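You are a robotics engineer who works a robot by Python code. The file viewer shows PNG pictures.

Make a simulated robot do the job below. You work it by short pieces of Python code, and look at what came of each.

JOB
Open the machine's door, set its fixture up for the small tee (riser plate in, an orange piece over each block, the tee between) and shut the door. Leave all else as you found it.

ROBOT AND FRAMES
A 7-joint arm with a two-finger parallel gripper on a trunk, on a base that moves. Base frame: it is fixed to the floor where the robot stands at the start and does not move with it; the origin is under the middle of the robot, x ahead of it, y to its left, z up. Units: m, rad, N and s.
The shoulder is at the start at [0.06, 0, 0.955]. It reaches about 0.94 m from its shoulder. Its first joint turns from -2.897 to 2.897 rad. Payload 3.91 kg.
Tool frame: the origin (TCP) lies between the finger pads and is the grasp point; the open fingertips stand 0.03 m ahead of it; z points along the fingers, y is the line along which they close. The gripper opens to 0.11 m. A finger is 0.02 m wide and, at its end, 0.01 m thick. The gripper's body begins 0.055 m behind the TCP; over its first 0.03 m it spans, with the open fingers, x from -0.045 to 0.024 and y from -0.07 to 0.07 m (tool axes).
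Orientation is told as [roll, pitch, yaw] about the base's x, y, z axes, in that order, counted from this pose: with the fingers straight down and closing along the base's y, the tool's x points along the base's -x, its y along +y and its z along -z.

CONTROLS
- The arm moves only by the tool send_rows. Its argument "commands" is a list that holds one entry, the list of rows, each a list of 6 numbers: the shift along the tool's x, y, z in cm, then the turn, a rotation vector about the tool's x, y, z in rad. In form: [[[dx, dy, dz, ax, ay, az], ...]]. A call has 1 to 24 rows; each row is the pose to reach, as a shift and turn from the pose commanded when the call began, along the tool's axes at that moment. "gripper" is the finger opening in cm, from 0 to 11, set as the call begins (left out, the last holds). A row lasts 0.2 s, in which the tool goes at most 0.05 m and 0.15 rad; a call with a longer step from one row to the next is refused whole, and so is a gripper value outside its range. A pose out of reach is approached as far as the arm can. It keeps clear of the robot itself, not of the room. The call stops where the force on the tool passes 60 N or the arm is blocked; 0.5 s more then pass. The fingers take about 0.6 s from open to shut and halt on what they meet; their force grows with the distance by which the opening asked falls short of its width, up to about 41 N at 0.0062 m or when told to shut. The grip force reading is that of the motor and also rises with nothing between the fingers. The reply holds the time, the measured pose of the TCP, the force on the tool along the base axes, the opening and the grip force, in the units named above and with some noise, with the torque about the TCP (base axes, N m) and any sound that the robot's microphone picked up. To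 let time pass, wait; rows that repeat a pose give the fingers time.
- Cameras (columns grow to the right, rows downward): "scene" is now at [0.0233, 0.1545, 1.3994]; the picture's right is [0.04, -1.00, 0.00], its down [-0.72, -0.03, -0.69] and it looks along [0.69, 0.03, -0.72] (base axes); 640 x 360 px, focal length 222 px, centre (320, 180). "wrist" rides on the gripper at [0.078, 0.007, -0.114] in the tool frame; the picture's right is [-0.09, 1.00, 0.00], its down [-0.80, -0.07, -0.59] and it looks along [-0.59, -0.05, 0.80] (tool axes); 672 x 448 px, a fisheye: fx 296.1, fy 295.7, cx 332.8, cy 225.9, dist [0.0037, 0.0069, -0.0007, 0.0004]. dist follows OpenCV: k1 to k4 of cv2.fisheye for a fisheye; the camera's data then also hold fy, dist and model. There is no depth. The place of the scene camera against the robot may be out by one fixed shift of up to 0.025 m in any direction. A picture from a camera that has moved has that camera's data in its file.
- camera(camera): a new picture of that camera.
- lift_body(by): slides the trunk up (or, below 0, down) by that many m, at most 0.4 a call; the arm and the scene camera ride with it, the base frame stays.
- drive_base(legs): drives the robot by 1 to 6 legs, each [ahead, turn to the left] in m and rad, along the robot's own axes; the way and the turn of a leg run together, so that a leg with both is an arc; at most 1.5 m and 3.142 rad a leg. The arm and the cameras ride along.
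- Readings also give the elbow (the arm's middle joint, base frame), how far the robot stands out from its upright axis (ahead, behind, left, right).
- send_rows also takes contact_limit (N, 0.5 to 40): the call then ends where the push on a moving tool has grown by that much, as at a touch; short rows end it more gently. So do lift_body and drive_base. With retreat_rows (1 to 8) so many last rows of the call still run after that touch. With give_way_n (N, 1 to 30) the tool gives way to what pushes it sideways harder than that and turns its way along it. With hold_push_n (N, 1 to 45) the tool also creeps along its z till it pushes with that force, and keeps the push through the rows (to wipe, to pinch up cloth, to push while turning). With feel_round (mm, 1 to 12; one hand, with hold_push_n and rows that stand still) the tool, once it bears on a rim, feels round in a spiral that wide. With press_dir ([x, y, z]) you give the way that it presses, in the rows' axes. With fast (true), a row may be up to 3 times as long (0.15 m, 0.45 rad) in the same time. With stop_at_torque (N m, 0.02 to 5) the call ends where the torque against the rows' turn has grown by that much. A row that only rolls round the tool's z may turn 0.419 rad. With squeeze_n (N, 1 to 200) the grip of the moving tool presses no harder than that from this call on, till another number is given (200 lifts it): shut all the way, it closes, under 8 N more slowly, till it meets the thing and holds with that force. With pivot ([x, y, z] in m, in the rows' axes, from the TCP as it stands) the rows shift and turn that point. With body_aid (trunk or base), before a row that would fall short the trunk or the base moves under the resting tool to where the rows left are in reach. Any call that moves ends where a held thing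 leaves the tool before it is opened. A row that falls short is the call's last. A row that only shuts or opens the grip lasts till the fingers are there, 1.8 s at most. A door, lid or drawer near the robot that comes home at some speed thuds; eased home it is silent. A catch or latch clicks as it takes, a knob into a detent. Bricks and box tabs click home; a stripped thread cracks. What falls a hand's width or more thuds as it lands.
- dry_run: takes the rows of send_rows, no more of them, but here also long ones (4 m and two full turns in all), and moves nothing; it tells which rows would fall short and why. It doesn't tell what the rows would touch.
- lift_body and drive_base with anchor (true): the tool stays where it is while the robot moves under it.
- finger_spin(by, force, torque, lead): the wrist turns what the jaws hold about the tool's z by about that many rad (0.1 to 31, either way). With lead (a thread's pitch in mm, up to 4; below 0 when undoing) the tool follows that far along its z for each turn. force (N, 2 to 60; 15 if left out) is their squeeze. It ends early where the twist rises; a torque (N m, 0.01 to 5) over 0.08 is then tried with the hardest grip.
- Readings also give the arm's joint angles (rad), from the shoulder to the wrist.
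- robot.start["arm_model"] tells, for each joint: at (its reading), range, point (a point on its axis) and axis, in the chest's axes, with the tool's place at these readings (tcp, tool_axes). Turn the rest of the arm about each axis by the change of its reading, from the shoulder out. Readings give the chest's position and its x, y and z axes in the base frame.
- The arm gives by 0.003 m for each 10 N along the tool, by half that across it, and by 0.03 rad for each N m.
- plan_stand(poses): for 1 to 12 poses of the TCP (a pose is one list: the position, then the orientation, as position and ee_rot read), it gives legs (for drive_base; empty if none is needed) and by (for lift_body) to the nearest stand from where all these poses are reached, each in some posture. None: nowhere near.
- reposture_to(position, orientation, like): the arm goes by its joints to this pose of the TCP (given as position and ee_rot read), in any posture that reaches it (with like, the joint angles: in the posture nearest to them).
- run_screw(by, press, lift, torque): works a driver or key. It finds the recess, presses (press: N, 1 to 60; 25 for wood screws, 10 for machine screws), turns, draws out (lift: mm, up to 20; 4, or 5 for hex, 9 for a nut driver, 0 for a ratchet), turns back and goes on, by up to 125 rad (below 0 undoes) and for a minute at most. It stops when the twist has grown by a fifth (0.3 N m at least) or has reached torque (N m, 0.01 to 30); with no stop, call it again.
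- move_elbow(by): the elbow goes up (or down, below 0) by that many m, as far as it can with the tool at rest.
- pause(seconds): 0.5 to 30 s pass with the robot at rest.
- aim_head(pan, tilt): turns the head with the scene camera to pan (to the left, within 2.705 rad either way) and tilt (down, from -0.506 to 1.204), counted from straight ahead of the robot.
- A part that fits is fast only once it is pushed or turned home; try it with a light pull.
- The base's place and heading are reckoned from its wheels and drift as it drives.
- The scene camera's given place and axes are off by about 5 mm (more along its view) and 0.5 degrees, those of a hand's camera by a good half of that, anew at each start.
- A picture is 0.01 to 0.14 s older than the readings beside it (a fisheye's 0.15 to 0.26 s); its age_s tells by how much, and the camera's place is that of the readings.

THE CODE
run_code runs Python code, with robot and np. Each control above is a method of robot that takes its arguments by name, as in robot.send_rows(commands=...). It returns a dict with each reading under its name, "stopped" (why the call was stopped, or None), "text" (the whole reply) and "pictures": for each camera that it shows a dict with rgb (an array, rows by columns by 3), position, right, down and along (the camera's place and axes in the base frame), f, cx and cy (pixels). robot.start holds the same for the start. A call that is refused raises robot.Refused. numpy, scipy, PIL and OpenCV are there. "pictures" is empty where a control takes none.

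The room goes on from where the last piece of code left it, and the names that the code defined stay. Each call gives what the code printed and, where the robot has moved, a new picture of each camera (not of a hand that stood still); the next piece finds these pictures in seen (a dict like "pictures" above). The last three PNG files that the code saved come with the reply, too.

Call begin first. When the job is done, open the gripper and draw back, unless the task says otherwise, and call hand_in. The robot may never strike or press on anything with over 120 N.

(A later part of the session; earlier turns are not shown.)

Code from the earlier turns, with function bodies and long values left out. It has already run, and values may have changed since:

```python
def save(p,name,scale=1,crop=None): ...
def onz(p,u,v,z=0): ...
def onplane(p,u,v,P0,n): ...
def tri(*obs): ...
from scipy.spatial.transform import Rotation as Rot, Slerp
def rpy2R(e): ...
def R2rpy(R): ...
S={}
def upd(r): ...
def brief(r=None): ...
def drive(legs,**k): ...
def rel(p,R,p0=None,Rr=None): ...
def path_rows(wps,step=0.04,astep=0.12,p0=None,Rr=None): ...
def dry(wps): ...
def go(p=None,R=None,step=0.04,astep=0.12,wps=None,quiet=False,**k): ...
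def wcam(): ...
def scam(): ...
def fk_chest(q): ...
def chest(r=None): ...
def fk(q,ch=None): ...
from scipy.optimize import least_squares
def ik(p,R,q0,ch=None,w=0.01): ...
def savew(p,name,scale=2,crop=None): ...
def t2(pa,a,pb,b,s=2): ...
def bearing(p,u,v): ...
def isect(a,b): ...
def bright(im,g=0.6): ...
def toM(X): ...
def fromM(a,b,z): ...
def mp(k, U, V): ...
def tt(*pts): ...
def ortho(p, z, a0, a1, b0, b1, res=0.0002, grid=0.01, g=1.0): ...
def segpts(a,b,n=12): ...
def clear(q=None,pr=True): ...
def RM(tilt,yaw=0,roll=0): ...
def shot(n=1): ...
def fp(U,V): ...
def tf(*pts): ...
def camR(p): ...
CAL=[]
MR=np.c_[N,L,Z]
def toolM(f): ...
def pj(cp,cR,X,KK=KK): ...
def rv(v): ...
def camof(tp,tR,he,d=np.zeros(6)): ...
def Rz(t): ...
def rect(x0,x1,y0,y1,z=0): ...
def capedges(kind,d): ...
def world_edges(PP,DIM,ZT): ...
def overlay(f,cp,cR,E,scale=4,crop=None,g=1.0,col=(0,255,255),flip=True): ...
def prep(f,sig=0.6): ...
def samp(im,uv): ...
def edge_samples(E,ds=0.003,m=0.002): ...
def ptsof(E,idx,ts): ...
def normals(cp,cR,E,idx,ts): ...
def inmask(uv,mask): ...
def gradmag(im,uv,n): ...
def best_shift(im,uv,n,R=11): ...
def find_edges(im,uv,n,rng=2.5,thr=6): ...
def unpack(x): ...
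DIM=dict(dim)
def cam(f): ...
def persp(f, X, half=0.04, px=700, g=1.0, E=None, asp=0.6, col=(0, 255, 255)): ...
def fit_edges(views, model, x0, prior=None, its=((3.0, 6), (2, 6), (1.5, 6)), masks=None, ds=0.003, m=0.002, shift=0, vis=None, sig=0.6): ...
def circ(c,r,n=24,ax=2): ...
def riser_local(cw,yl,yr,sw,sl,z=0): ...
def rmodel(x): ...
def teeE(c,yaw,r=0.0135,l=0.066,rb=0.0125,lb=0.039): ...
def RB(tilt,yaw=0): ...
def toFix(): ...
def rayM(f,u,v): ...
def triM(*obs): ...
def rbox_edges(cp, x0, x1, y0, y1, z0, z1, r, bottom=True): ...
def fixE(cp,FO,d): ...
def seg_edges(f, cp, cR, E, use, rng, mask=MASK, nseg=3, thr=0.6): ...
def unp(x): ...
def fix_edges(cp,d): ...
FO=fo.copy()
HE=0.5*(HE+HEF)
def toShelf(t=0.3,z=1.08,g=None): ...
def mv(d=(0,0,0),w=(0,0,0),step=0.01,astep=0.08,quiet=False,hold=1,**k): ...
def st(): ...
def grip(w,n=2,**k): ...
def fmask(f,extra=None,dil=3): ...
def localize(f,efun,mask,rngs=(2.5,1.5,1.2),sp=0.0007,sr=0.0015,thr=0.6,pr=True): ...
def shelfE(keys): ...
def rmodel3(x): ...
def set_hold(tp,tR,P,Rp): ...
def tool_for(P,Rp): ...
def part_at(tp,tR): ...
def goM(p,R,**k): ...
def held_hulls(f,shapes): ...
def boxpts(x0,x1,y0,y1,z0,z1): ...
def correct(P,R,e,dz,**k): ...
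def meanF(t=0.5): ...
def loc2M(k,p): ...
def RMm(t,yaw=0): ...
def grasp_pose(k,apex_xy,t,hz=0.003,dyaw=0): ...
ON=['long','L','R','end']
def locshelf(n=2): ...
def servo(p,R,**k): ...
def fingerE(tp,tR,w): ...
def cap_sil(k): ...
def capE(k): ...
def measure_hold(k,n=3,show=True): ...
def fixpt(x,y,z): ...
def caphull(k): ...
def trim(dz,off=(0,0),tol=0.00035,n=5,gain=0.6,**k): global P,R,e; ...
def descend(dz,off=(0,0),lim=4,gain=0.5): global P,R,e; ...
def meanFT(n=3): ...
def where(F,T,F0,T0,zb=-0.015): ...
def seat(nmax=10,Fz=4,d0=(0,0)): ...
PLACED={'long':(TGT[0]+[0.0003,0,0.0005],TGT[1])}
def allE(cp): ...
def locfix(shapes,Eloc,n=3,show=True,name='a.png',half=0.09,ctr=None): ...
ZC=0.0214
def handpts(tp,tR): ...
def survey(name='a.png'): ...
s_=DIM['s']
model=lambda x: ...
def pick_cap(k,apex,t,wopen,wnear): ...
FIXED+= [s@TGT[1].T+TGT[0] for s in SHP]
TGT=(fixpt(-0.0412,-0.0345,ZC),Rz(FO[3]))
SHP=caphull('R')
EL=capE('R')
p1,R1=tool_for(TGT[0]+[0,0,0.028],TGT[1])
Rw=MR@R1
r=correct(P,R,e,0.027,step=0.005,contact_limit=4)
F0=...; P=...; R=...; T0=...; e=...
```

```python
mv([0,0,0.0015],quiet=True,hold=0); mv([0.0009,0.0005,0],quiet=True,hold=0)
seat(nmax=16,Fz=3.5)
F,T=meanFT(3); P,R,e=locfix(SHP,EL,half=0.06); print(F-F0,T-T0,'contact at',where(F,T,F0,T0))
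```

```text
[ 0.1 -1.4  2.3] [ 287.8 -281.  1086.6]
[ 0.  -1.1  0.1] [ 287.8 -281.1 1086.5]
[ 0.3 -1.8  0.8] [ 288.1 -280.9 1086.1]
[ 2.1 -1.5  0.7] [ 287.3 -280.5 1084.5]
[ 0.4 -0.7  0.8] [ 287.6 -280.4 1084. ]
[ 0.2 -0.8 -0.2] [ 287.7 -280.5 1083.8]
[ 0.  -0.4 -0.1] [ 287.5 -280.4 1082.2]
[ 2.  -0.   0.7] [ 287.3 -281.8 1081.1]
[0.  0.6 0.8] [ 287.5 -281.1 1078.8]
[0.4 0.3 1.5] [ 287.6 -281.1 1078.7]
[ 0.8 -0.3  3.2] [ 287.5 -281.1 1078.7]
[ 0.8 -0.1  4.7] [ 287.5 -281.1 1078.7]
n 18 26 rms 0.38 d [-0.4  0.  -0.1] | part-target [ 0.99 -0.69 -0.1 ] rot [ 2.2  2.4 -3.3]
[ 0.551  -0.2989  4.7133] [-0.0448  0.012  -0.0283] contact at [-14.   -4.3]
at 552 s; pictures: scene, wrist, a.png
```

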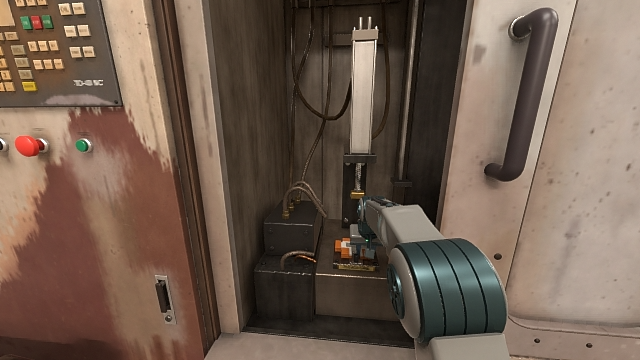

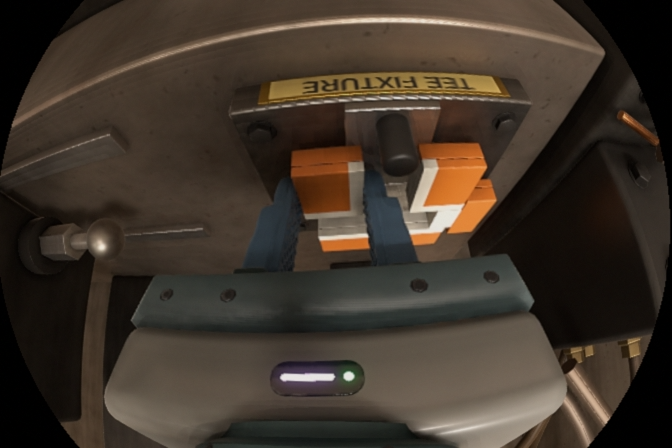

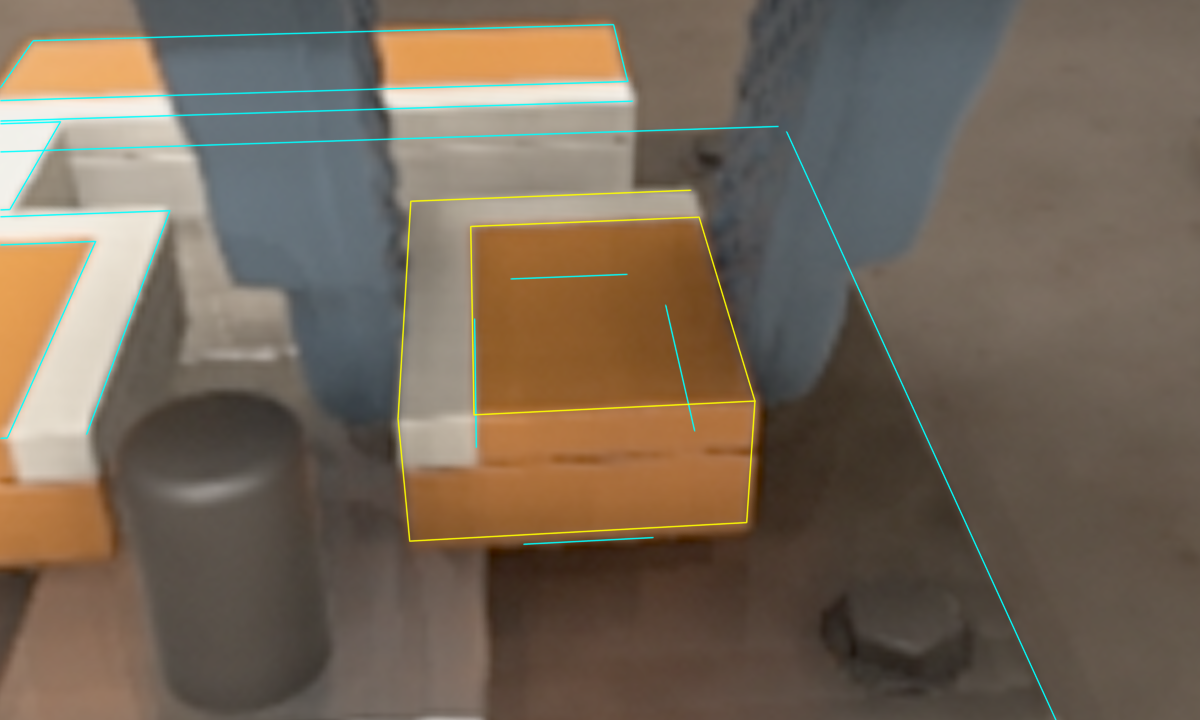

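```python
grip(4.1,2)
r=mv([-0.002,0,0.03],step=0.005,contact_limit=5)
mv([-0.025,0.02,0.015],step=0.01)
PLACED['R']=(TGT[0]+[0.0008,-0.0006,0.0],TGT[1])
FIXED+= [s@TGT[1].T+TGT[0] for s in SHP]
f1=survey('c.png')
go(fromM(0.24,-0.25,1.15),RM(0.15),step=0.02,quiet=True); clear()
f2=shot(3); localize(f2,allE,fmask(f2,FIXED))
for k in PLACED:
    P0=PLACED[k][0]
    model=lambda x: capedges(k,DIM)@Rz(x[3]).T+x[:3]
    x,sd,c=fit_edges([f1,f2],model,[*P0,FO[3]],prior=[0.001,0.001,0.0004,0.03],its=((1.5,15),(1.2,15)))
    print(k,np.round((x[:3]-FO[:3])*1000,2),round((x[3]-FO[3])*1000,1),np.round(sd*1000,2),c); PLACED[k]=(x[:3],Rz(x[3]))
E=np.concatenate([capedges(k,DIM)@v[1].T+v[0] for k,v in PLACED.items()])
save(persp(f2,[0.32,-0.25,1.05],0.085,px=1200,asp=0.75,g=0.8),'a.png')
```

```text
t 552.9 tcpM [ 288.3 -281.6 1080.2] FM [-0.5  0.6 -0.2] TM [ 0.02  0.   -0.01] w 0.0414 gf 0.1 ['mean force: [0.29, 0.18, 0.05]']
t 554.7 tcpM [ 285.1 -281.3 1106.1] FM [ 0.9 -0.9  0.5] TM [0.02 0.02 0.03] w 0.0414 gf 0.1 []
t 555.9 tcpM [ 260.9 -261.6 1120.8] FM [-0.2  0.9 -0.3] TM [-0.01  0.02 -0.01] w 0.0414 gf 0.1 []
   clear {'door': (0.076, 'fore2'), 'handle': (0.11, 'fore'), 'pad': (0.053, 'wrist'), 'mount': (0.075, 'fore2'), 'jamb': (0.26, 'fore2'), 'shelf': (0.362, 'upper'), 'hose': (0.082, 'wrist')} tcpM [ 0.2615 -0.2496  1.1309] elbowM [-0.1751 -0.3015  1.3122]
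loc n 23 rms 0.23 d [-0.36 -0.27 -0.86 -0.42  0.25 -0.28] sd [0.21 0.21 0.25]
   clear {'door': (0.069, 'fore'), 'handle': (0.107, 'fore'), 'pad': (0.046, 'wrist'), 'mount': (0.032, 'fore2'), 'jamb': (0.261, 'fore2'), 'shelf': (0.362, 'upper'), 'hose': (0.083, 'wrist')} tcpM [ 0.2386 -0.2512  1.1479] elbowM [-0.1363 -0.3004  1.2874]
loc n 22 rms 0.17 d [-1.04  0.13 -0.08 -0.02  0.03 -0.54] sd [0.25 0.24 0.33]
long [32.31  0.04 21.81] -2.8 [0.33 0.14 0.23 3.59] (np.float64(0.048), 190)
end [ 0.34 59.17 21.79] 11.1 [0.41 0.12 0.31 6.6 ] (np.float64(0.093), 99)
L [-40.34  34.09  21.78] -4.6 [0.37 0.08 0.31 5.66] (np.float64(0.097), 104)
R [-40.46 -35.37  21.49] 4.9 [0.35 0.09 0.3  5.15] (np.float64(0.048), 112)
at 559 s; pictures: scene, wrist, c.png, a.png
```

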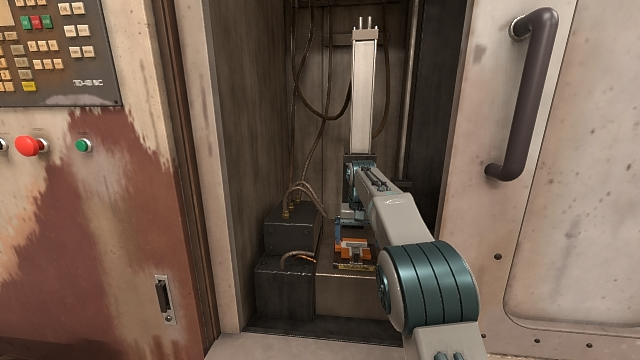

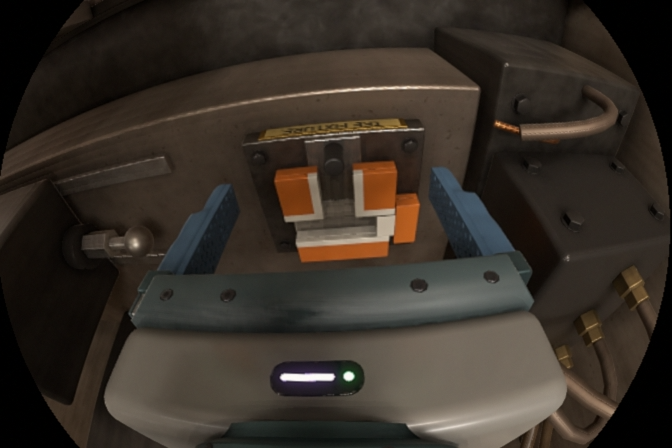

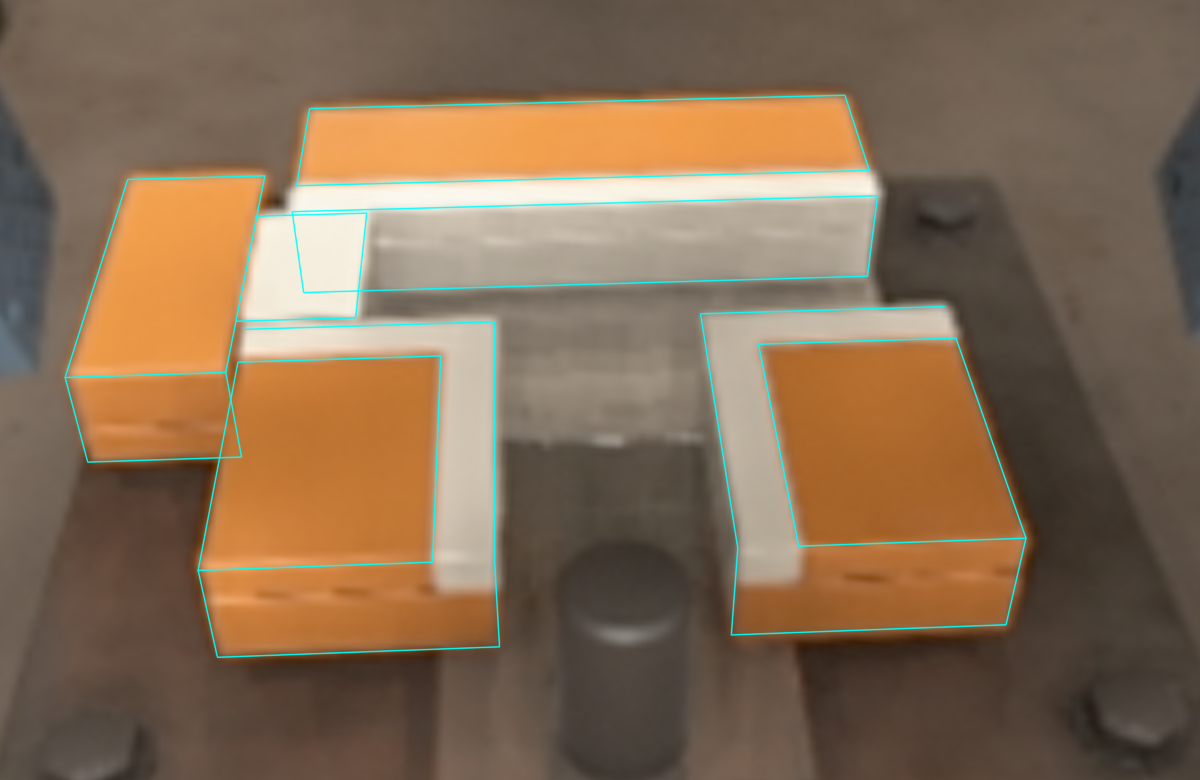

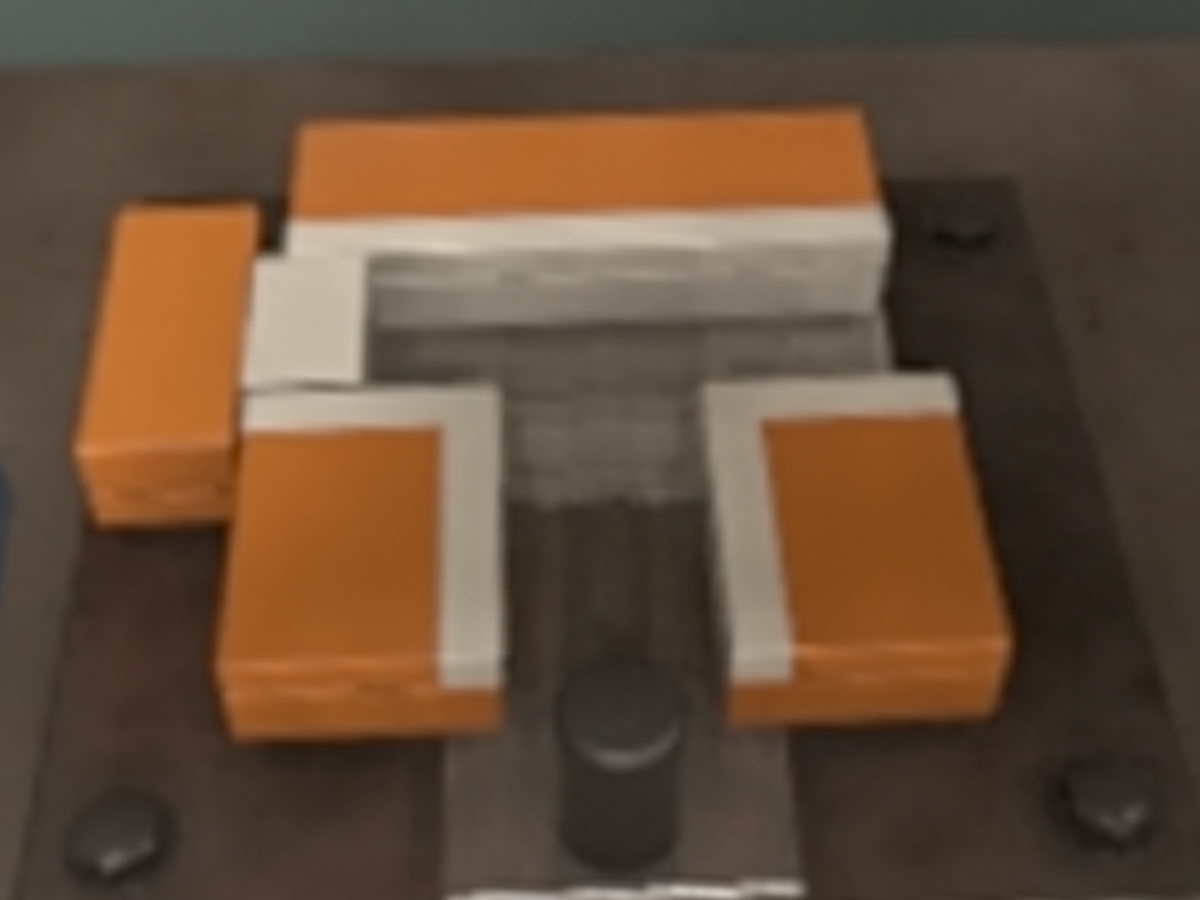

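```python
go(fromM(0.1,-0.25,1.15),RM(0.45),quiet=True)
toShelf(0.45,g=8.0)
def tee_local(cp,r=0.013,l=0.064,lb=0.032):
    E=[]
    for ax,(t0,t1) in ((1,(-l/2+0.001,-r-0.001)),(1,(r+0.001,l/2-0.001)),(0,(-lb+0.001,-r-0.002))):
        o=[k for k in range(3) if k!=ax]; v=cp[o]; D=np.linalg.norm(v); u=v/D; w=np.array([-u[1],u[0]]); c=r/D
        for sg in(1,-1):
            q=r*(c*u+sg*np.sqrt(1-c*c)*w); A=np.zeros(3);B=np.zeros(3); A[o]=q;B[o]=q;A[ax]=t0;B[ax]=t1; E.append((A,B))
    return np.array(E)
def tee_rims(r=0.013,l=0.064,lb=0.032):
    return np.concatenate([circ(np.array([0,l/2,0]),r-0.0004,ax=1),circ(np.array([0,-l/2,0]),r-0.0004,ax=1),circ(np.array([-lb,0,0]),r-0.0004,ax=0)])
def teeW(cp,x):
    R=Rz(x[3]); return np.concatenate([tee_local(R.T@(cp-x[:3]),*x[4:7]),tee_rims(*x[4:7])])@R.T+x[:3]
xt=np.array([-0.0545,-0.9878,0.935,0.05,0.013,0.064,0.032])
TV=[]
for a,b,z,t,y in [(-0.05,-0.985,1.01,0.0,0.05),(-0.07,-0.985,1.0,0.45,0.05)]:
    go(fromM(a,b,z),RM(t,y),quiet=True); clear(); TV.append(shot(2))
ims=[persp(f,xt[:3]-[0.008,0,0],0.05,E=teeW(cam(f)[0],xt),asp=0.7,g=0.7) for f in TV+[CAL[1],CAL[3],CAL[7],CAL[4]]]
save(np.vstack([np.hstack(ims[2*i:2*i+2]) for i in range(3)]),'a.png')
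```

```text
clear {'door': (0.2, 'wrist'), 'handle': (0.362, 'fore2'), 'pad': (0.656, 'upper'), 'mount': (0.682, 'upper'), 'jamb': (0.516, 'upper'), 'shelf': (0.151, 'wrist'), 'hose': (0.652, 'upper')} tcpM [-0.171  -0.799   1.0775] elbowM [-0.5552 -0.6241  1.1794]
   clear {'door': (0.041, 'fore2'), 'handle': (0.328, 'upper'), 'pad': (0.615, 'upper'), 'mount': (0.619, 'upper'), 'jamb': (0.517, 'upper'), 'shelf': (0.094, 'wrist'), 'hose': (0.644, 'upper')} tcpM [-0.0535 -0.9854  1.013 ] elbowM [-0.2236 -0.6975  1.1118]
   clear {'door': (0.098, 'wrist'), 'handle': (0.417, 'upper'), 'pad': (0.656, 'upper'), 'mount': (0.681, 'upper'), 'jamb': (0.516, 'upper'), 'shelf': (0.071, 'wrist'), 'hose': (0.652, 'upper')} tcpM [-0.0678 -0.9839  0.9993] elbowM [-0.3782 -0.7247  1.1065]
at 569 s; pictures: scene, wrist, a.png
```

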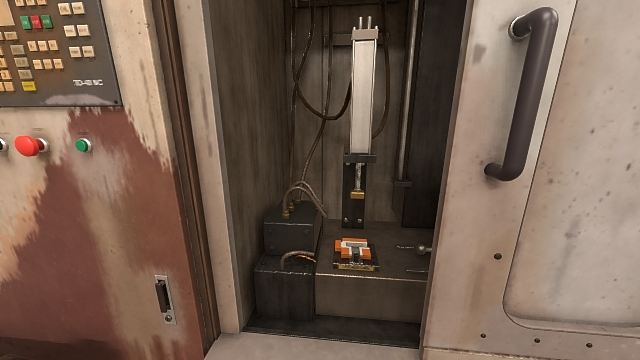

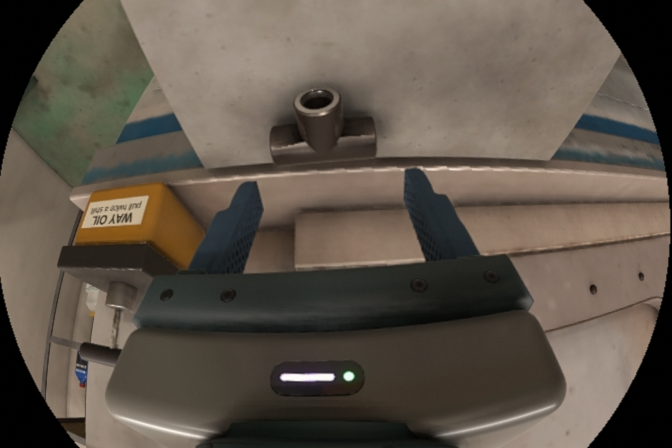

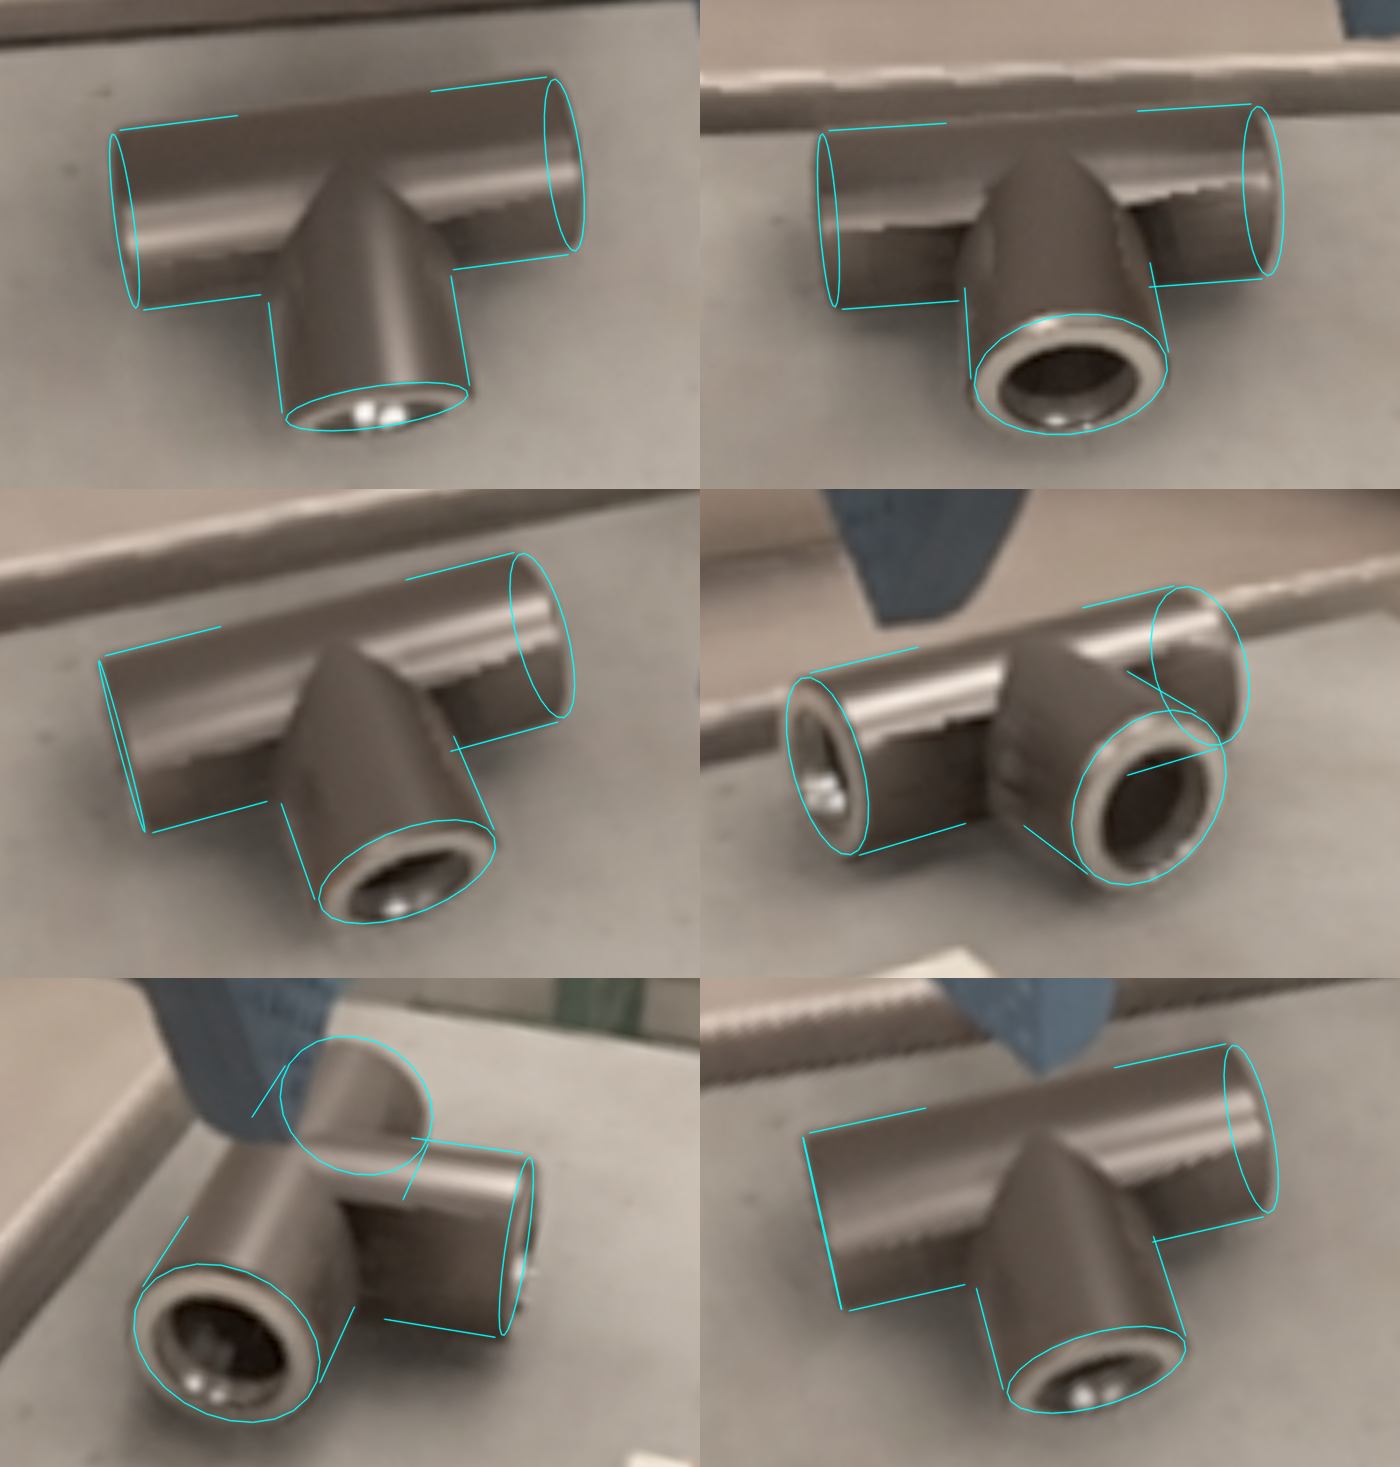

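```python
def tee_vis(cp,x):
    R=Rz(x[3]); c=R.T@(cp-x[:3]); E=teeW(cp,x); u=np.ones(len(E),bool)
    # rims: whole if facing, else only the half toward the camera
    for j,(ctr,nrm) in enumerate([((0,x[5]/2,0),(0,1,0)),((0,-x[5]/2,0),(0,-1,0)),((-x[6],0,0),(-1,0,0))]):
        v=c-np.array(ctr); v/=np.linalg.norm(v); sl=slice(6+24*j,6+24*j+24)
        mid=(E[sl].mean(1)-x[:3])@R-np.array(ctr); mid/=np.linalg.norm(mid,axis=1)[:,None]
        u[sl]=((mid@v)>0.2) if v@nrm<0 else ((mid@v)<0.1)
    return E,u
def fit_tee(views,x0,prior,masks=None):
    x=np.array(x0,float)
    for rng in (2,1.5,1.2):
        obs=[]
        for j,f in enumerate(views):
            cp,cR=cam(f); E,u=tee_vis(cp,x); obs.append([np.array(z) for z in zip(*seg_edges(f,cp,cR,E,u,rng,fmask(f,dil=2),thr=2))])
        def res(x):
            r=[((pj(*cam(f),ptsof(teeW(cam(f)[0],x),i,t))-q)*n).sum(1)/np.where(i<6,0.35,0.7) for f,(i,t,q,n,g) in zip(views,obs)]
            return np.r_[np.concatenate(r),(x-x0)/prior]
        s=least_squares(res,x,x_scale=0.001,loss='soft_l1'); x=s.x
    return x,np.sqrt(np.diag(np.linalg.inv(s.jac.T@s.jac))),len(s.fun),s.cost
xt2,sd,n_,c=fit_tee([CAL[i] for i in (1,2,4,5,7,8)]+TV,xt,np.array([.002,.002,.001,.05,.001,.001,.001])); print(xt2*1000,sd*1000,n_,c)
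xt=xt2
tt_=0.7; gR=RMm(tt_,xt[3]); A=xt[:3]+Rz(xt[3])@np.array([-0.003,0,0.0025]); gp=A-gR@np.array([0.01,0,0.03]); print(gp)
goM(gp+[0,0,0.025],gR,quiet=True); st(); clear()
def loctee(n=2):
    f=shot(n); localize(f,lambda cp:tee_vis(cp,xt),fmask(f,dil=2),sp=0.0006,thr=2); S['f']=f; return f
f=loctee(); r=servo(gp,gR,contact_limit=5,step=0.004); f=loctee(); print((f['tool'][0]-gp)*1000)
save(persp(f,xt[:3],0.06,px=1100,asp=0.5,g=0.7,E=[(teeW(cam(f)[0],xt),(0,255,255)),(fingerE(*f['tool'],0.08),(255,255,0))]),'a.png')
```

```text
[ -54.0061 -987.3521  934.3082   61.1622   13.0388   62.9867   32.1215] [0.1046 0.0702 0.1278 2.583  0.051  0.1476 0.1499] 241 60.56562373490776
[-0.0687 -0.9882  0.9662]
t 570.1 tcpM [ -69.6 -988.1  989.7] FM [ 0.7  0.5 -0.3] TM [0.04 0.   0.03] w 0.0799 gf 0.0 []
   clear {'door': (0.116, 'wrist'), 'handle': (0.441, 'upper'), 'pad': (0.656, 'upper'), 'mount': (0.681, 'upper'), 'jamb': (0.516, 'upper'), 'shelf': (0.053, 'wrist'), 'hose': (0.651, 'upper')} tcpM [-0.0696 -0.9881  0.9897] elbowM [-0.4206 -0.727   1.0816]
loc n 32 rms 0.44 d [ 0.94 -0.65 -0.15  0.01 -0.3  -0.14] sd [0.29 0.1  0.21]
t 572.3 tcpM [ -69.2 -987.5  966.1] FM [-0.2 -0.3 -0.2] TM [ 0.   -0.01 -0.02] w 0.0799 gf 0.2 []
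loc n 35 rms 0.46 d [ 1.7   0.02 -0.69  0.    0.61 -0.05] sd [0.24 0.07 0.16]
[ 1.3796  0.4237 -1.0328]
at 573 s; pictures: scene, wrist, a.png
```

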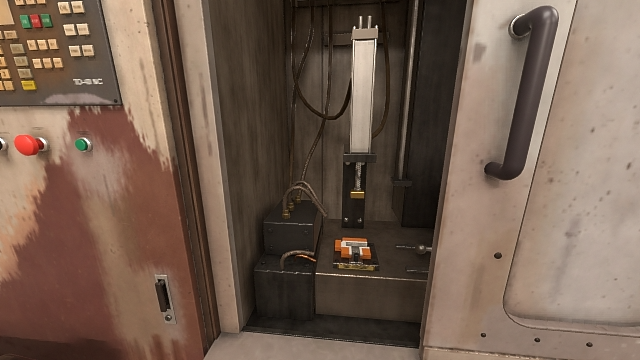

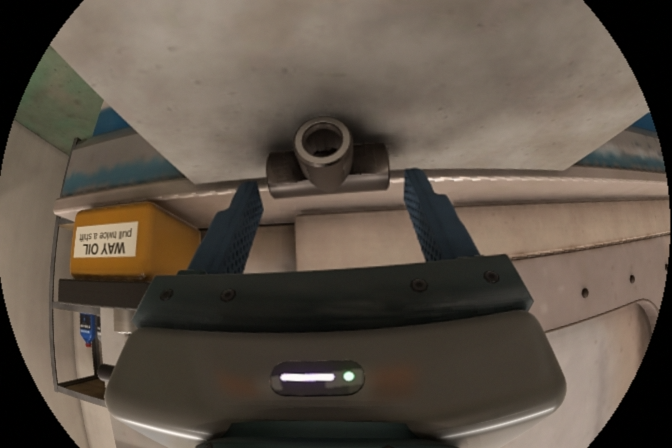

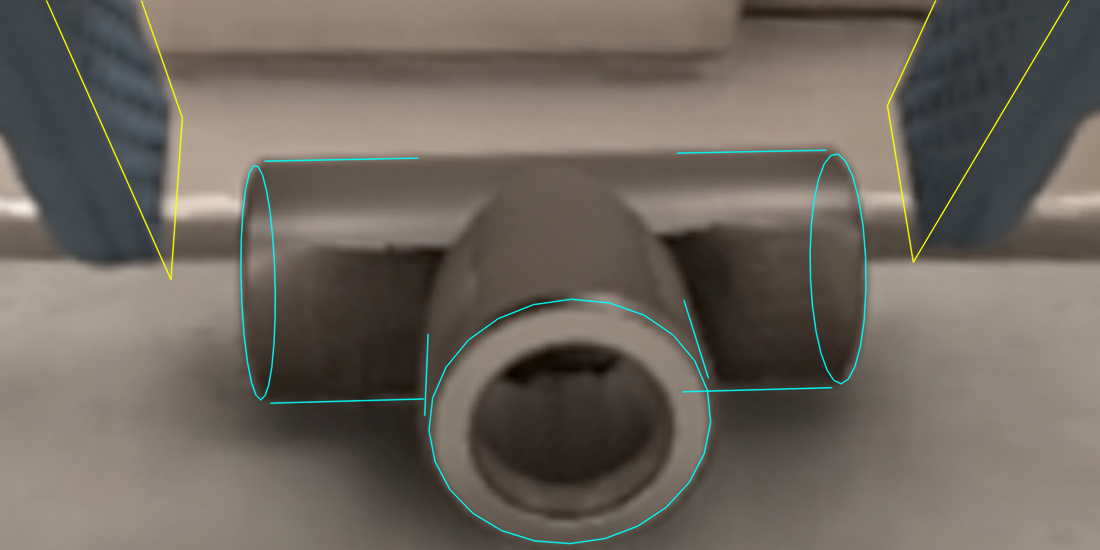

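```python
grip(6.8,1); grip(0,3)
fa=shot(3); tp,tR=toolM(fa); tp=tp+[0.0005,0,-0.0003]; fa['cam']=camof(tp,tR,HE)
x,sd,n_,c=fit_tee([fa],xt,np.array([.0004,.001,.0005,.01,1e-5,1e-5,1e-5])); print((x-xt)*1000,sd*1000)
set_hold(tp,tR,x[:3],Rz(x[3])); print(S['hold'][0]*1000,Rot.from_matrix(RMm(0.7).T@S['hold'][1].T).as_rotvec())
mv([0,0,0.03],step=0.004); fb=shot(3); st()
save(np.vstack([bright(g['rgb'],0.7)[100:230,230:430][::-1,::-1] for g in (fa,fb)]),'a.png',5)
```

```text
t 573.4 tcpM [ -69.9 -988.3  966.5] FM [ 0.   0.  -1.1] TM [-0.02  0.01  0.01] w 0.068 gf 0.0 ['mean force: [0.0, -0.28, -0.07]']
t 574.4 tcpM [ -70.1 -988.1  966.6] FM [ 0.9 -1.4  0.6] TM [-0.02  0.01  0.01] w 0.0635 gf 41.3 ['mean force: [-0.26, 0.13, 0.57]']
[-0.1912  0.5668 -0.3479  9.1842 -0.0004  0.0002 -0.    ] [0.3328 0.1314 0.1891 6.3703 0.01   0.01   0.01  ]
[ 8.982  -0.2691 34.7159] [0.001  0.0031 0.0061]
t 576.9 tcpM [ -70.9 -987.3  997. ] FM [-0.2 -0.4 -2.1] TM [-0.04 -0.01 -0.02] w 0.0635 gf 41.4 []
t 577.4 tcpM [ -71.1 -987.6  996.6] FM [ 0.4  0.5 -1.6] TM [-0.02  0.05  0.01] w 0.0635 gf 41.0 ['mean force: [0.27, 0.16, -2.03]']
at 577 s; pictures: scene, wrist, a.png
```

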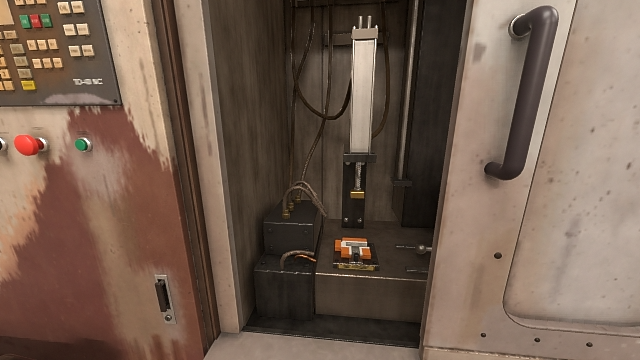

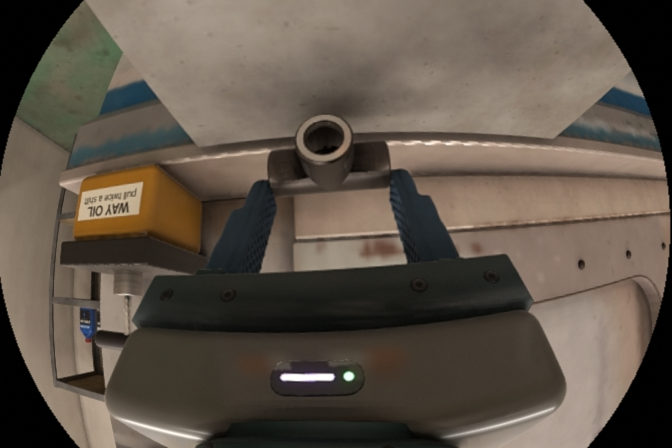

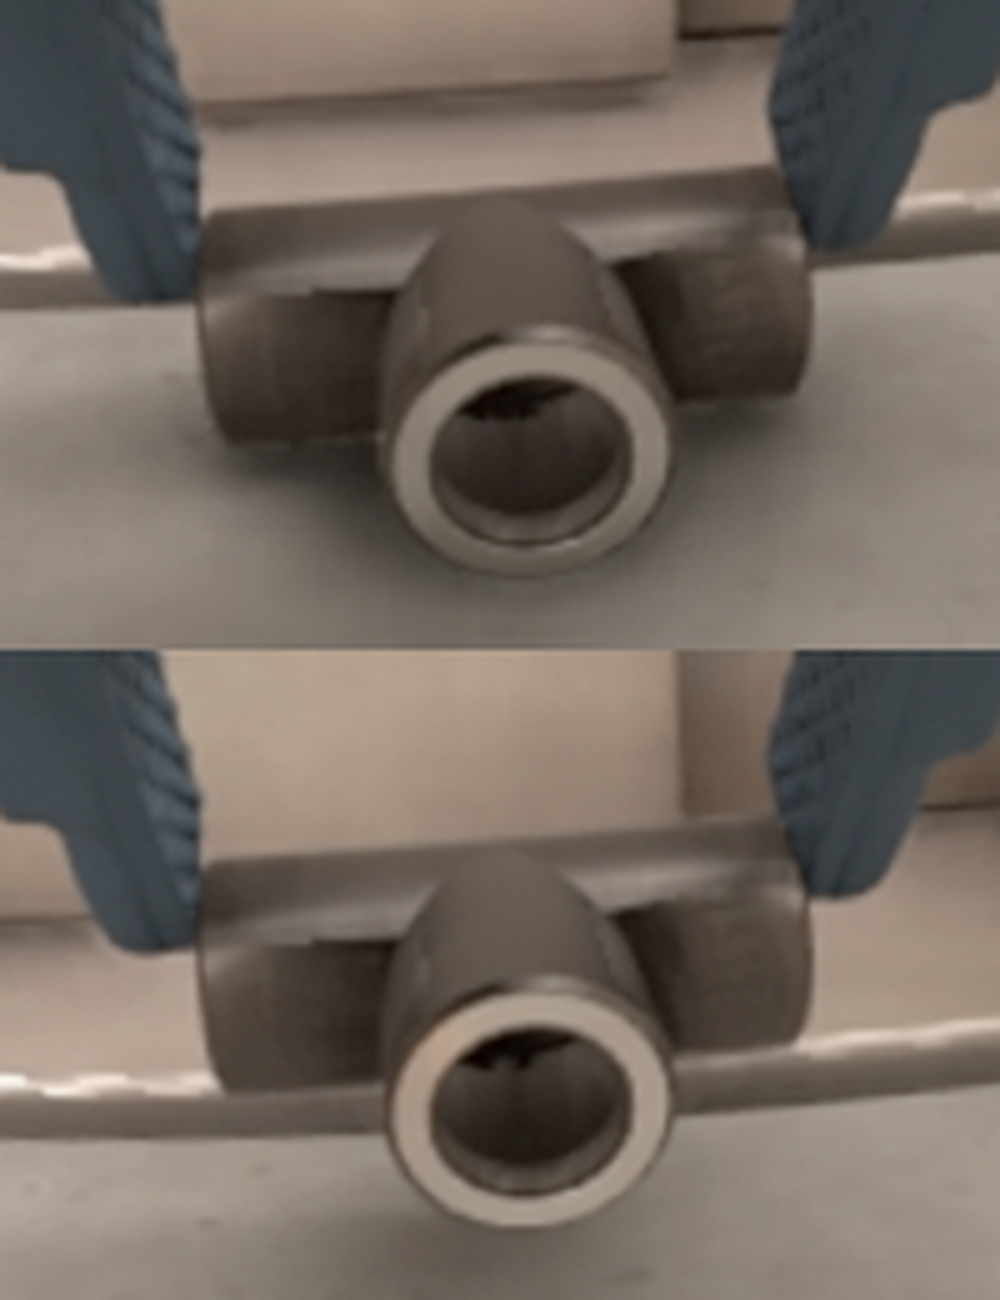

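```python
TGT=(fixpt(-0.0003,-0.0008,0.018),Rz(FO[3]))
SHP=[boxpts(-0.013,0.013,-0.032,0.032,-0.013,0.013),boxpts(-0.032,0,-0.013,0.013,-0.013,0.013)]; EL=tee_rims(0.0134,0.064,0.032)
p1,R1=tool_for(TGT[0]+[0,0,0.031],TGT[1]); print(p1); Rw=MR@R1
go(wps=[(fromM(-0.12,-0.93,1.06),Rw),(fromM(-0.12,-0.55,1.13),Rw),(fromM(-0.06,-0.24,1.14),Rw),(fromM(0.15,-0.245,1.135),Rw),(fromM(0.27,-0.25,1.125),Rw)],step=0.025,quiet=True); st(); clear()
P,R,e=locfix(SHP,EL,show=False)
r=correct(P,R,e,0.029,step=0.005,contact_limit=4); clear(); P,R,e=locfix(SHP,EL,show=False)
if not r['stopped']: trim(0.019,contact_limit=4,n=3); P,R,e=locfix(SHP,EL,half=0.07)
```

```text
[ 0.3198 -0.2499  1.122 ]
t 588.1 tcpM [ 269.5 -249.7 1124.9] FM [-0.7 -0.1 -2.3] TM [-0.02 -0.02 -0.01] w 0.0635 gf 40.8 []
   clear {'door': (0.08, 'fore2'), 'handle': (0.118, 'fore'), 'pad': (0.068, 'wrist'), 'mount': (0.123, 'fore2'), 'jamb': (0.26, 'fore2'), 'shelf': (0.363, 'upper'), 'hose': (0.088, 'wrist')} tcpM [ 0.2695 -0.2497  1.1249] elbowM [-0.2069 -0.3047  1.3287]
n 24 11 rms 0.26 d [-0.6 -0.  -0.2] | part-target [-50.61   0.54  32.75] rot [-3.6 -0.1 -1.1]
t 591.4 tcpM [ 320.2 -250.2 1120.5] FM [-0.4 -0.4 -1.1] TM [ 0.02  0.01 -0.01] w 0.0635 gf 41.4 []
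   clear {'door': (0.076, 'fore2'), 'handle': (0.115, 'fore'), 'pad': (0.03, 'wrist'), 'mount': (0.083, 'fore2'), 'jamb': (0.261, 'fore2'), 'shelf': (0.363, 'upper'), 'hose': (0.059, 'wrist')} tcpM [ 0.3202 -0.2502  1.1205] elbowM [-0.1593 -0.2977  1.3026]
n 10 28 rms 0.37 d [ 0.4  0.2 -0.4] | part-target [ 0.98  0.66 28.59] rot [-4.4  0.8 -1.7]
n 14 21 rms 0.30 d [ 0.7  0.1 -0.5] | part-target [ 0.13  0.14 18.73] rot [ 4.2  1.7 -1.8]
trimmed
n 13 21 rms 0.28 d [ 0.7  0.1 -0.4] | part-target [ 0.09  0.08 18.82] rot [ 4.2  1.5 -1.8]
at 594 s; pictures: scene, wrist, a.png
```

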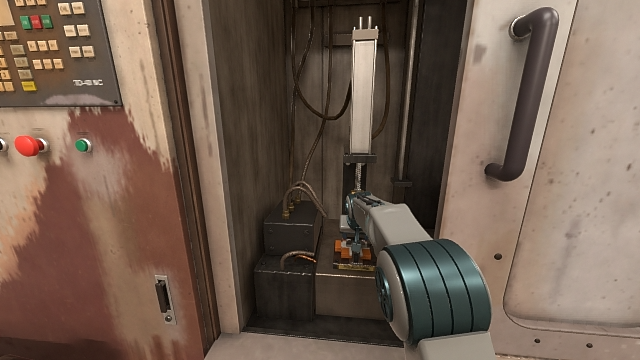

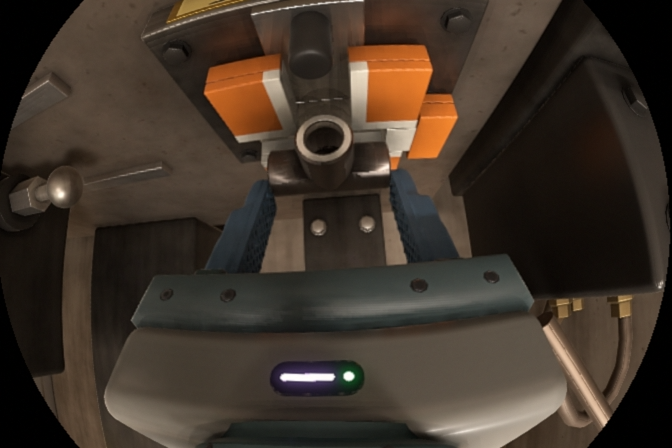

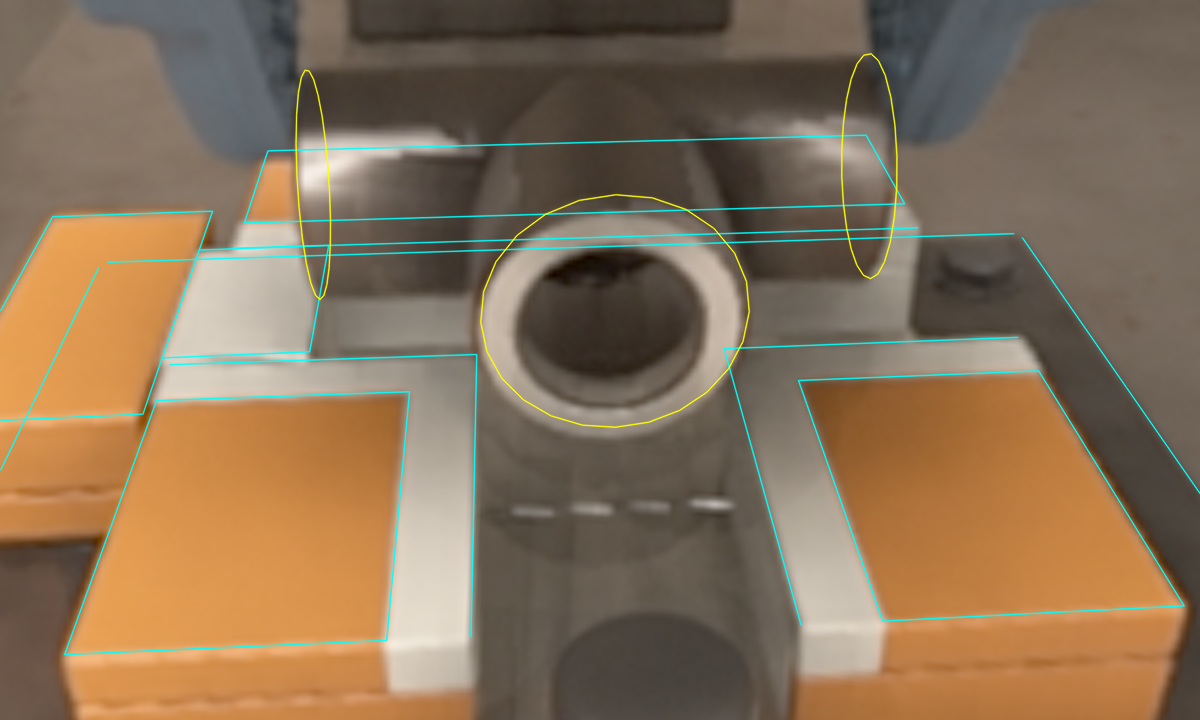

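```python
F0,T0=meanFT(2); print(F0)
seat(nmax=22,Fz=3.5,d0=(0,-0.0003))
F,T=meanFT(3); P,R,e=locfix(SHP,EL,half=0.06); print(F-F0,T-T0,'contact at',where(F,T,F0,T0,zb=0))
```

```text
[-0.0309 -0.1842 -1.79  ]
[0.2 0.1 0.2] [ 319.2 -251.2 1110.1]
[ 0.2  0.2 -0.3] [ 319.6 -250.2 1108.9]
[-0.5  0.3  0.2] [ 318.9 -250.1 1108.1]
[-0.4  0.6 -0.4] [ 320.4 -250.4 1107.3]
[-0.1  0.5 -0.4] [ 320.  -250.6 1105.2]
[ 0.   0.4 -0.1] [ 320.4 -250.4 1104.5]
[ 0.1  0.3 -0.5] [ 319.9 -251.8 1103.4]
[-0.4  0.4 -0.4] [ 319.8 -251.6 1103.5]
[-0.   0.2 -0.1] [ 320.4 -250.4 1102.6]
[ 0.2  0.1 -0.4] [ 319.9 -250.5 1101.1]
[-0.1  0.5 -0.5] [ 320.4 -249.6 1099.5]
[-0.   0.3  0.1] [ 319.9 -249.8 1098.8]
[ 0.2  0.3 -0.4] [ 320.5 -250.  1097.2]
[ 0.   0.3 -0.5] [ 320.1 -249.3 1097.1]
[0.3 0.1 0.2] [ 320.1 -250.4 1096.4]
[0.2 0.2 0.3] [ 321.5 -248.7 1094.7]
[ 0.1 -0.2 -0.1] [ 320.6 -249.3 1093.1]
[0.1 0.1 1. ] [ 320.8 -249.2 1092.8]
[ 0.6 -0.1  4.2] [ 320.8 -249.2 1092.8]
n 20 12 rms 0.23 d [ 0.1 -0.7 -0.2] | part-target [ 0.96 -0.32  0.97] rot [3.7 1.9 0.9]
[0.4465 0.0571 4.4133] [ 0.037   0.0307 -0.0267] contact at [-25.7   8.3]
at 617 s; pictures: scene, wrist, a.png
```

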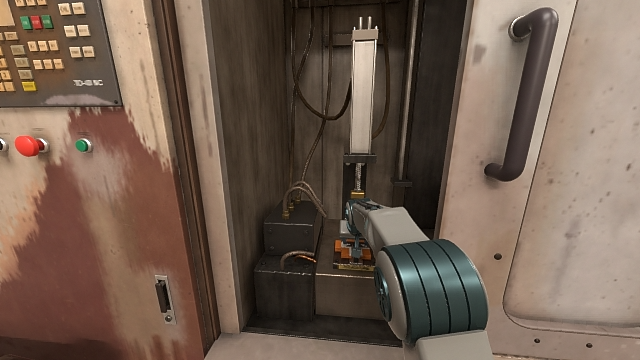

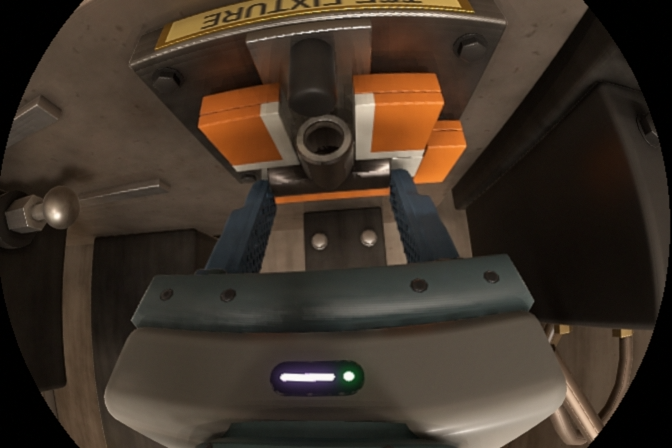

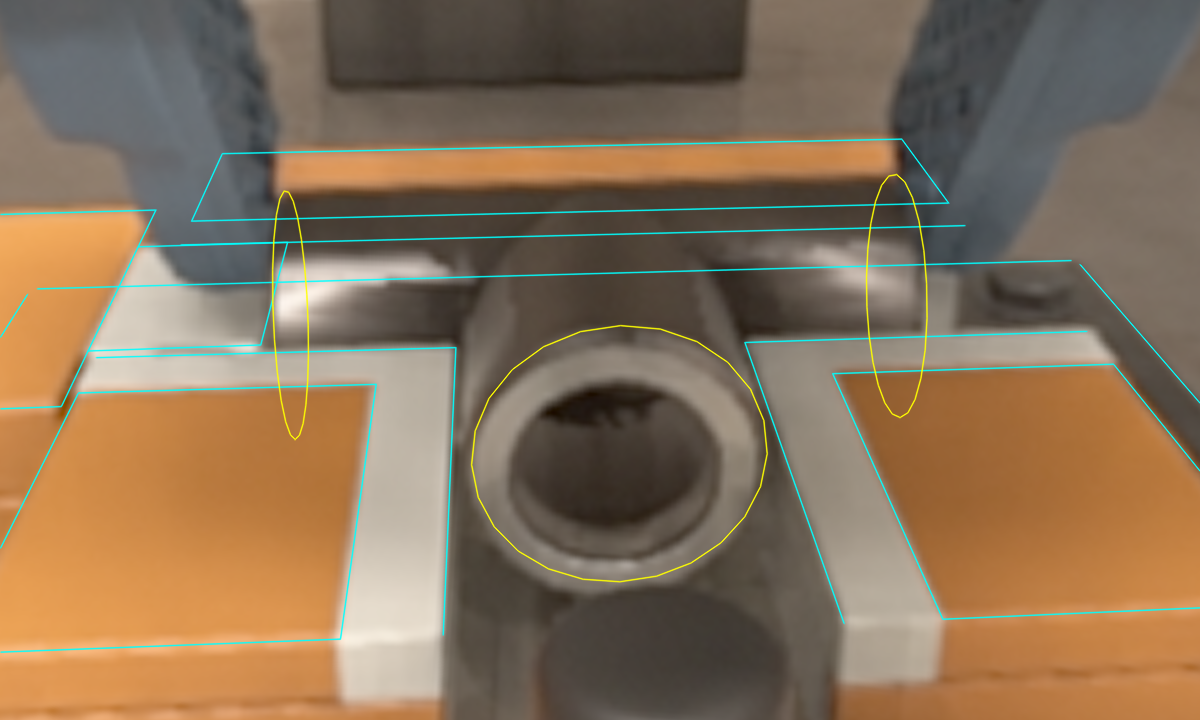

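```python
mv([0,0,0.0005],quiet=True,hold=0)
grip(7.1,3)
r=mv([-0.012,0,0.022],step=0.004,contact_limit=5)
mv([-0.035,0,0.012],step=0.01)
FIXED+= [s@TGT[1].T+TGT[0] for s in SHP]
f1=survey('c.png')
go(fromM(0.24,-0.25,1.15),RM(0.15),step=0.02,quiet=True); clear()
f2=shot(3); localize(f2,allE,fmask(f2,FIXED))
go(fromM(0.27,-0.27,1.12),RM(0.5,-0.55),step=0.02,quiet=True); clear()
f3=shot(3); localize(f3,allE,fmask(f3,FIXED))
for k in PLACED:
    P0=PLACED[k][0]
    model=lambda x: capedges(k,DIM)@Rz(x[3]).T+x[:3]
    x,sd,c=fit_edges([f1,f2,f3],model,[*P0,FO[3]],prior=[0.001,0.001,0.001,0.03],its=((1.5,15),(1.2,15)))
    print(k,np.round((x[:3]-FO[:3])*1000,2),round((x[3]-FO[3])*1000,1),c)
xe=np.r_[TGT[0],FO[3],0.013,0.064,0.032]
save(np.vstack([persp(f,[0.32,-0.25,1.055],0.075,px=1000,asp=0.7,g=0.7) for f in (f2,f3)]),'a.png')
save(np.vstack([persp(f,[0.33,-0.25,1.055],0.055,px=1000,asp=0.6,g=0.7,E=teeW(cam(f)[0],xe)) for f in (f1,f3)]),'b.png')
```

```text
t 618.3 tcpM [ 319.9 -250.2 1093.2] FM [ 0.6 -0.4  0.4] TM [ 0.04 -0.01 -0.01] w 0.0706 gf 0.1 ['mean force: [0.14, -0.14, 0.15]']
t 620.1 tcpM [ 309.5 -251.7 1113.8] FM [-0.4  0.4  0.8] TM [0.02 0.01 0.02] w 0.0706 gf 0.0 []
t 621.6 tcpM [ 273.6 -250.9 1126.8] FM [-0.2  0.4  0.6] TM [0.02 0.01 0.01] w 0.0706 gf 0.0 []
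   clear {'door': (0.076, 'fore2'), 'handle': (0.109, 'fore'), 'pad': (0.055, 'wrist'), 'mount': (0.078, 'fore2'), 'jamb': (0.26, 'fore2'), 'shelf': (0.362, 'upper'), 'hose': (0.083, 'wrist')} tcpM [ 0.258  -0.249   1.1296] elbowM [-0.1767 -0.3038  1.3143]
loc n 20 rms 0.14 d [ 0.44  0.31 -0.77 -0.07 -0.26 -0.02] sd [0.21 0.2  0.24]
   clear {'door': (0.067, 'fore'), 'handle': (0.106, 'fore'), 'pad': (0.044, 'wrist'), 'mount': (0.029, 'fore2'), 'jamb': (0.26, 'fore2'), 'shelf': (0.363, 'upper'), 'hose': (0.081, 'wrist')} tcpM [ 0.2396 -0.2511  1.1509] elbowM [-0.1331 -0.3018  1.2859]
loc n 22 rms 0.2 d [-0.39 -0.23  0.07 -0.28 -0.22 -0.54] sd [0.25 0.25 0.34]
   clear {'door': (0.106, 'fore2'), 'handle': (0.143, 'fore'), 'pad': (0.046, 'wrist'), 'mount': (0.069, 'fore2'), 'jamb': (0.231, 'fore2'), 'shelf': (0.362, 'upper'), 'hose': (0.076, 'wrist')} tcpM [ 0.2722 -0.271   1.121 ] elbowM [-0.161  -0.2707  1.2972]
loc n 24 rms 0.13 d [-0.36  0.04  0.3   0.05 -0.11 -0.39] sd [0.16 0.18 0.2 ]
long [32.5   0.09 21.69] -6.0 (np.float64(0.069), 190)
end [ 0.26 59.19 21.88] 8.8 (np.float64(0.096), 143)
L [-40.69  34.15  21.86] -1.4 (np.float64(0.07), 156)
R [-40.81 -35.44  21.77] 1.6 (np.float64(0.038), 164)
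at 627 s; pictures: scene, wrist, c.png, a.png, b.png
```

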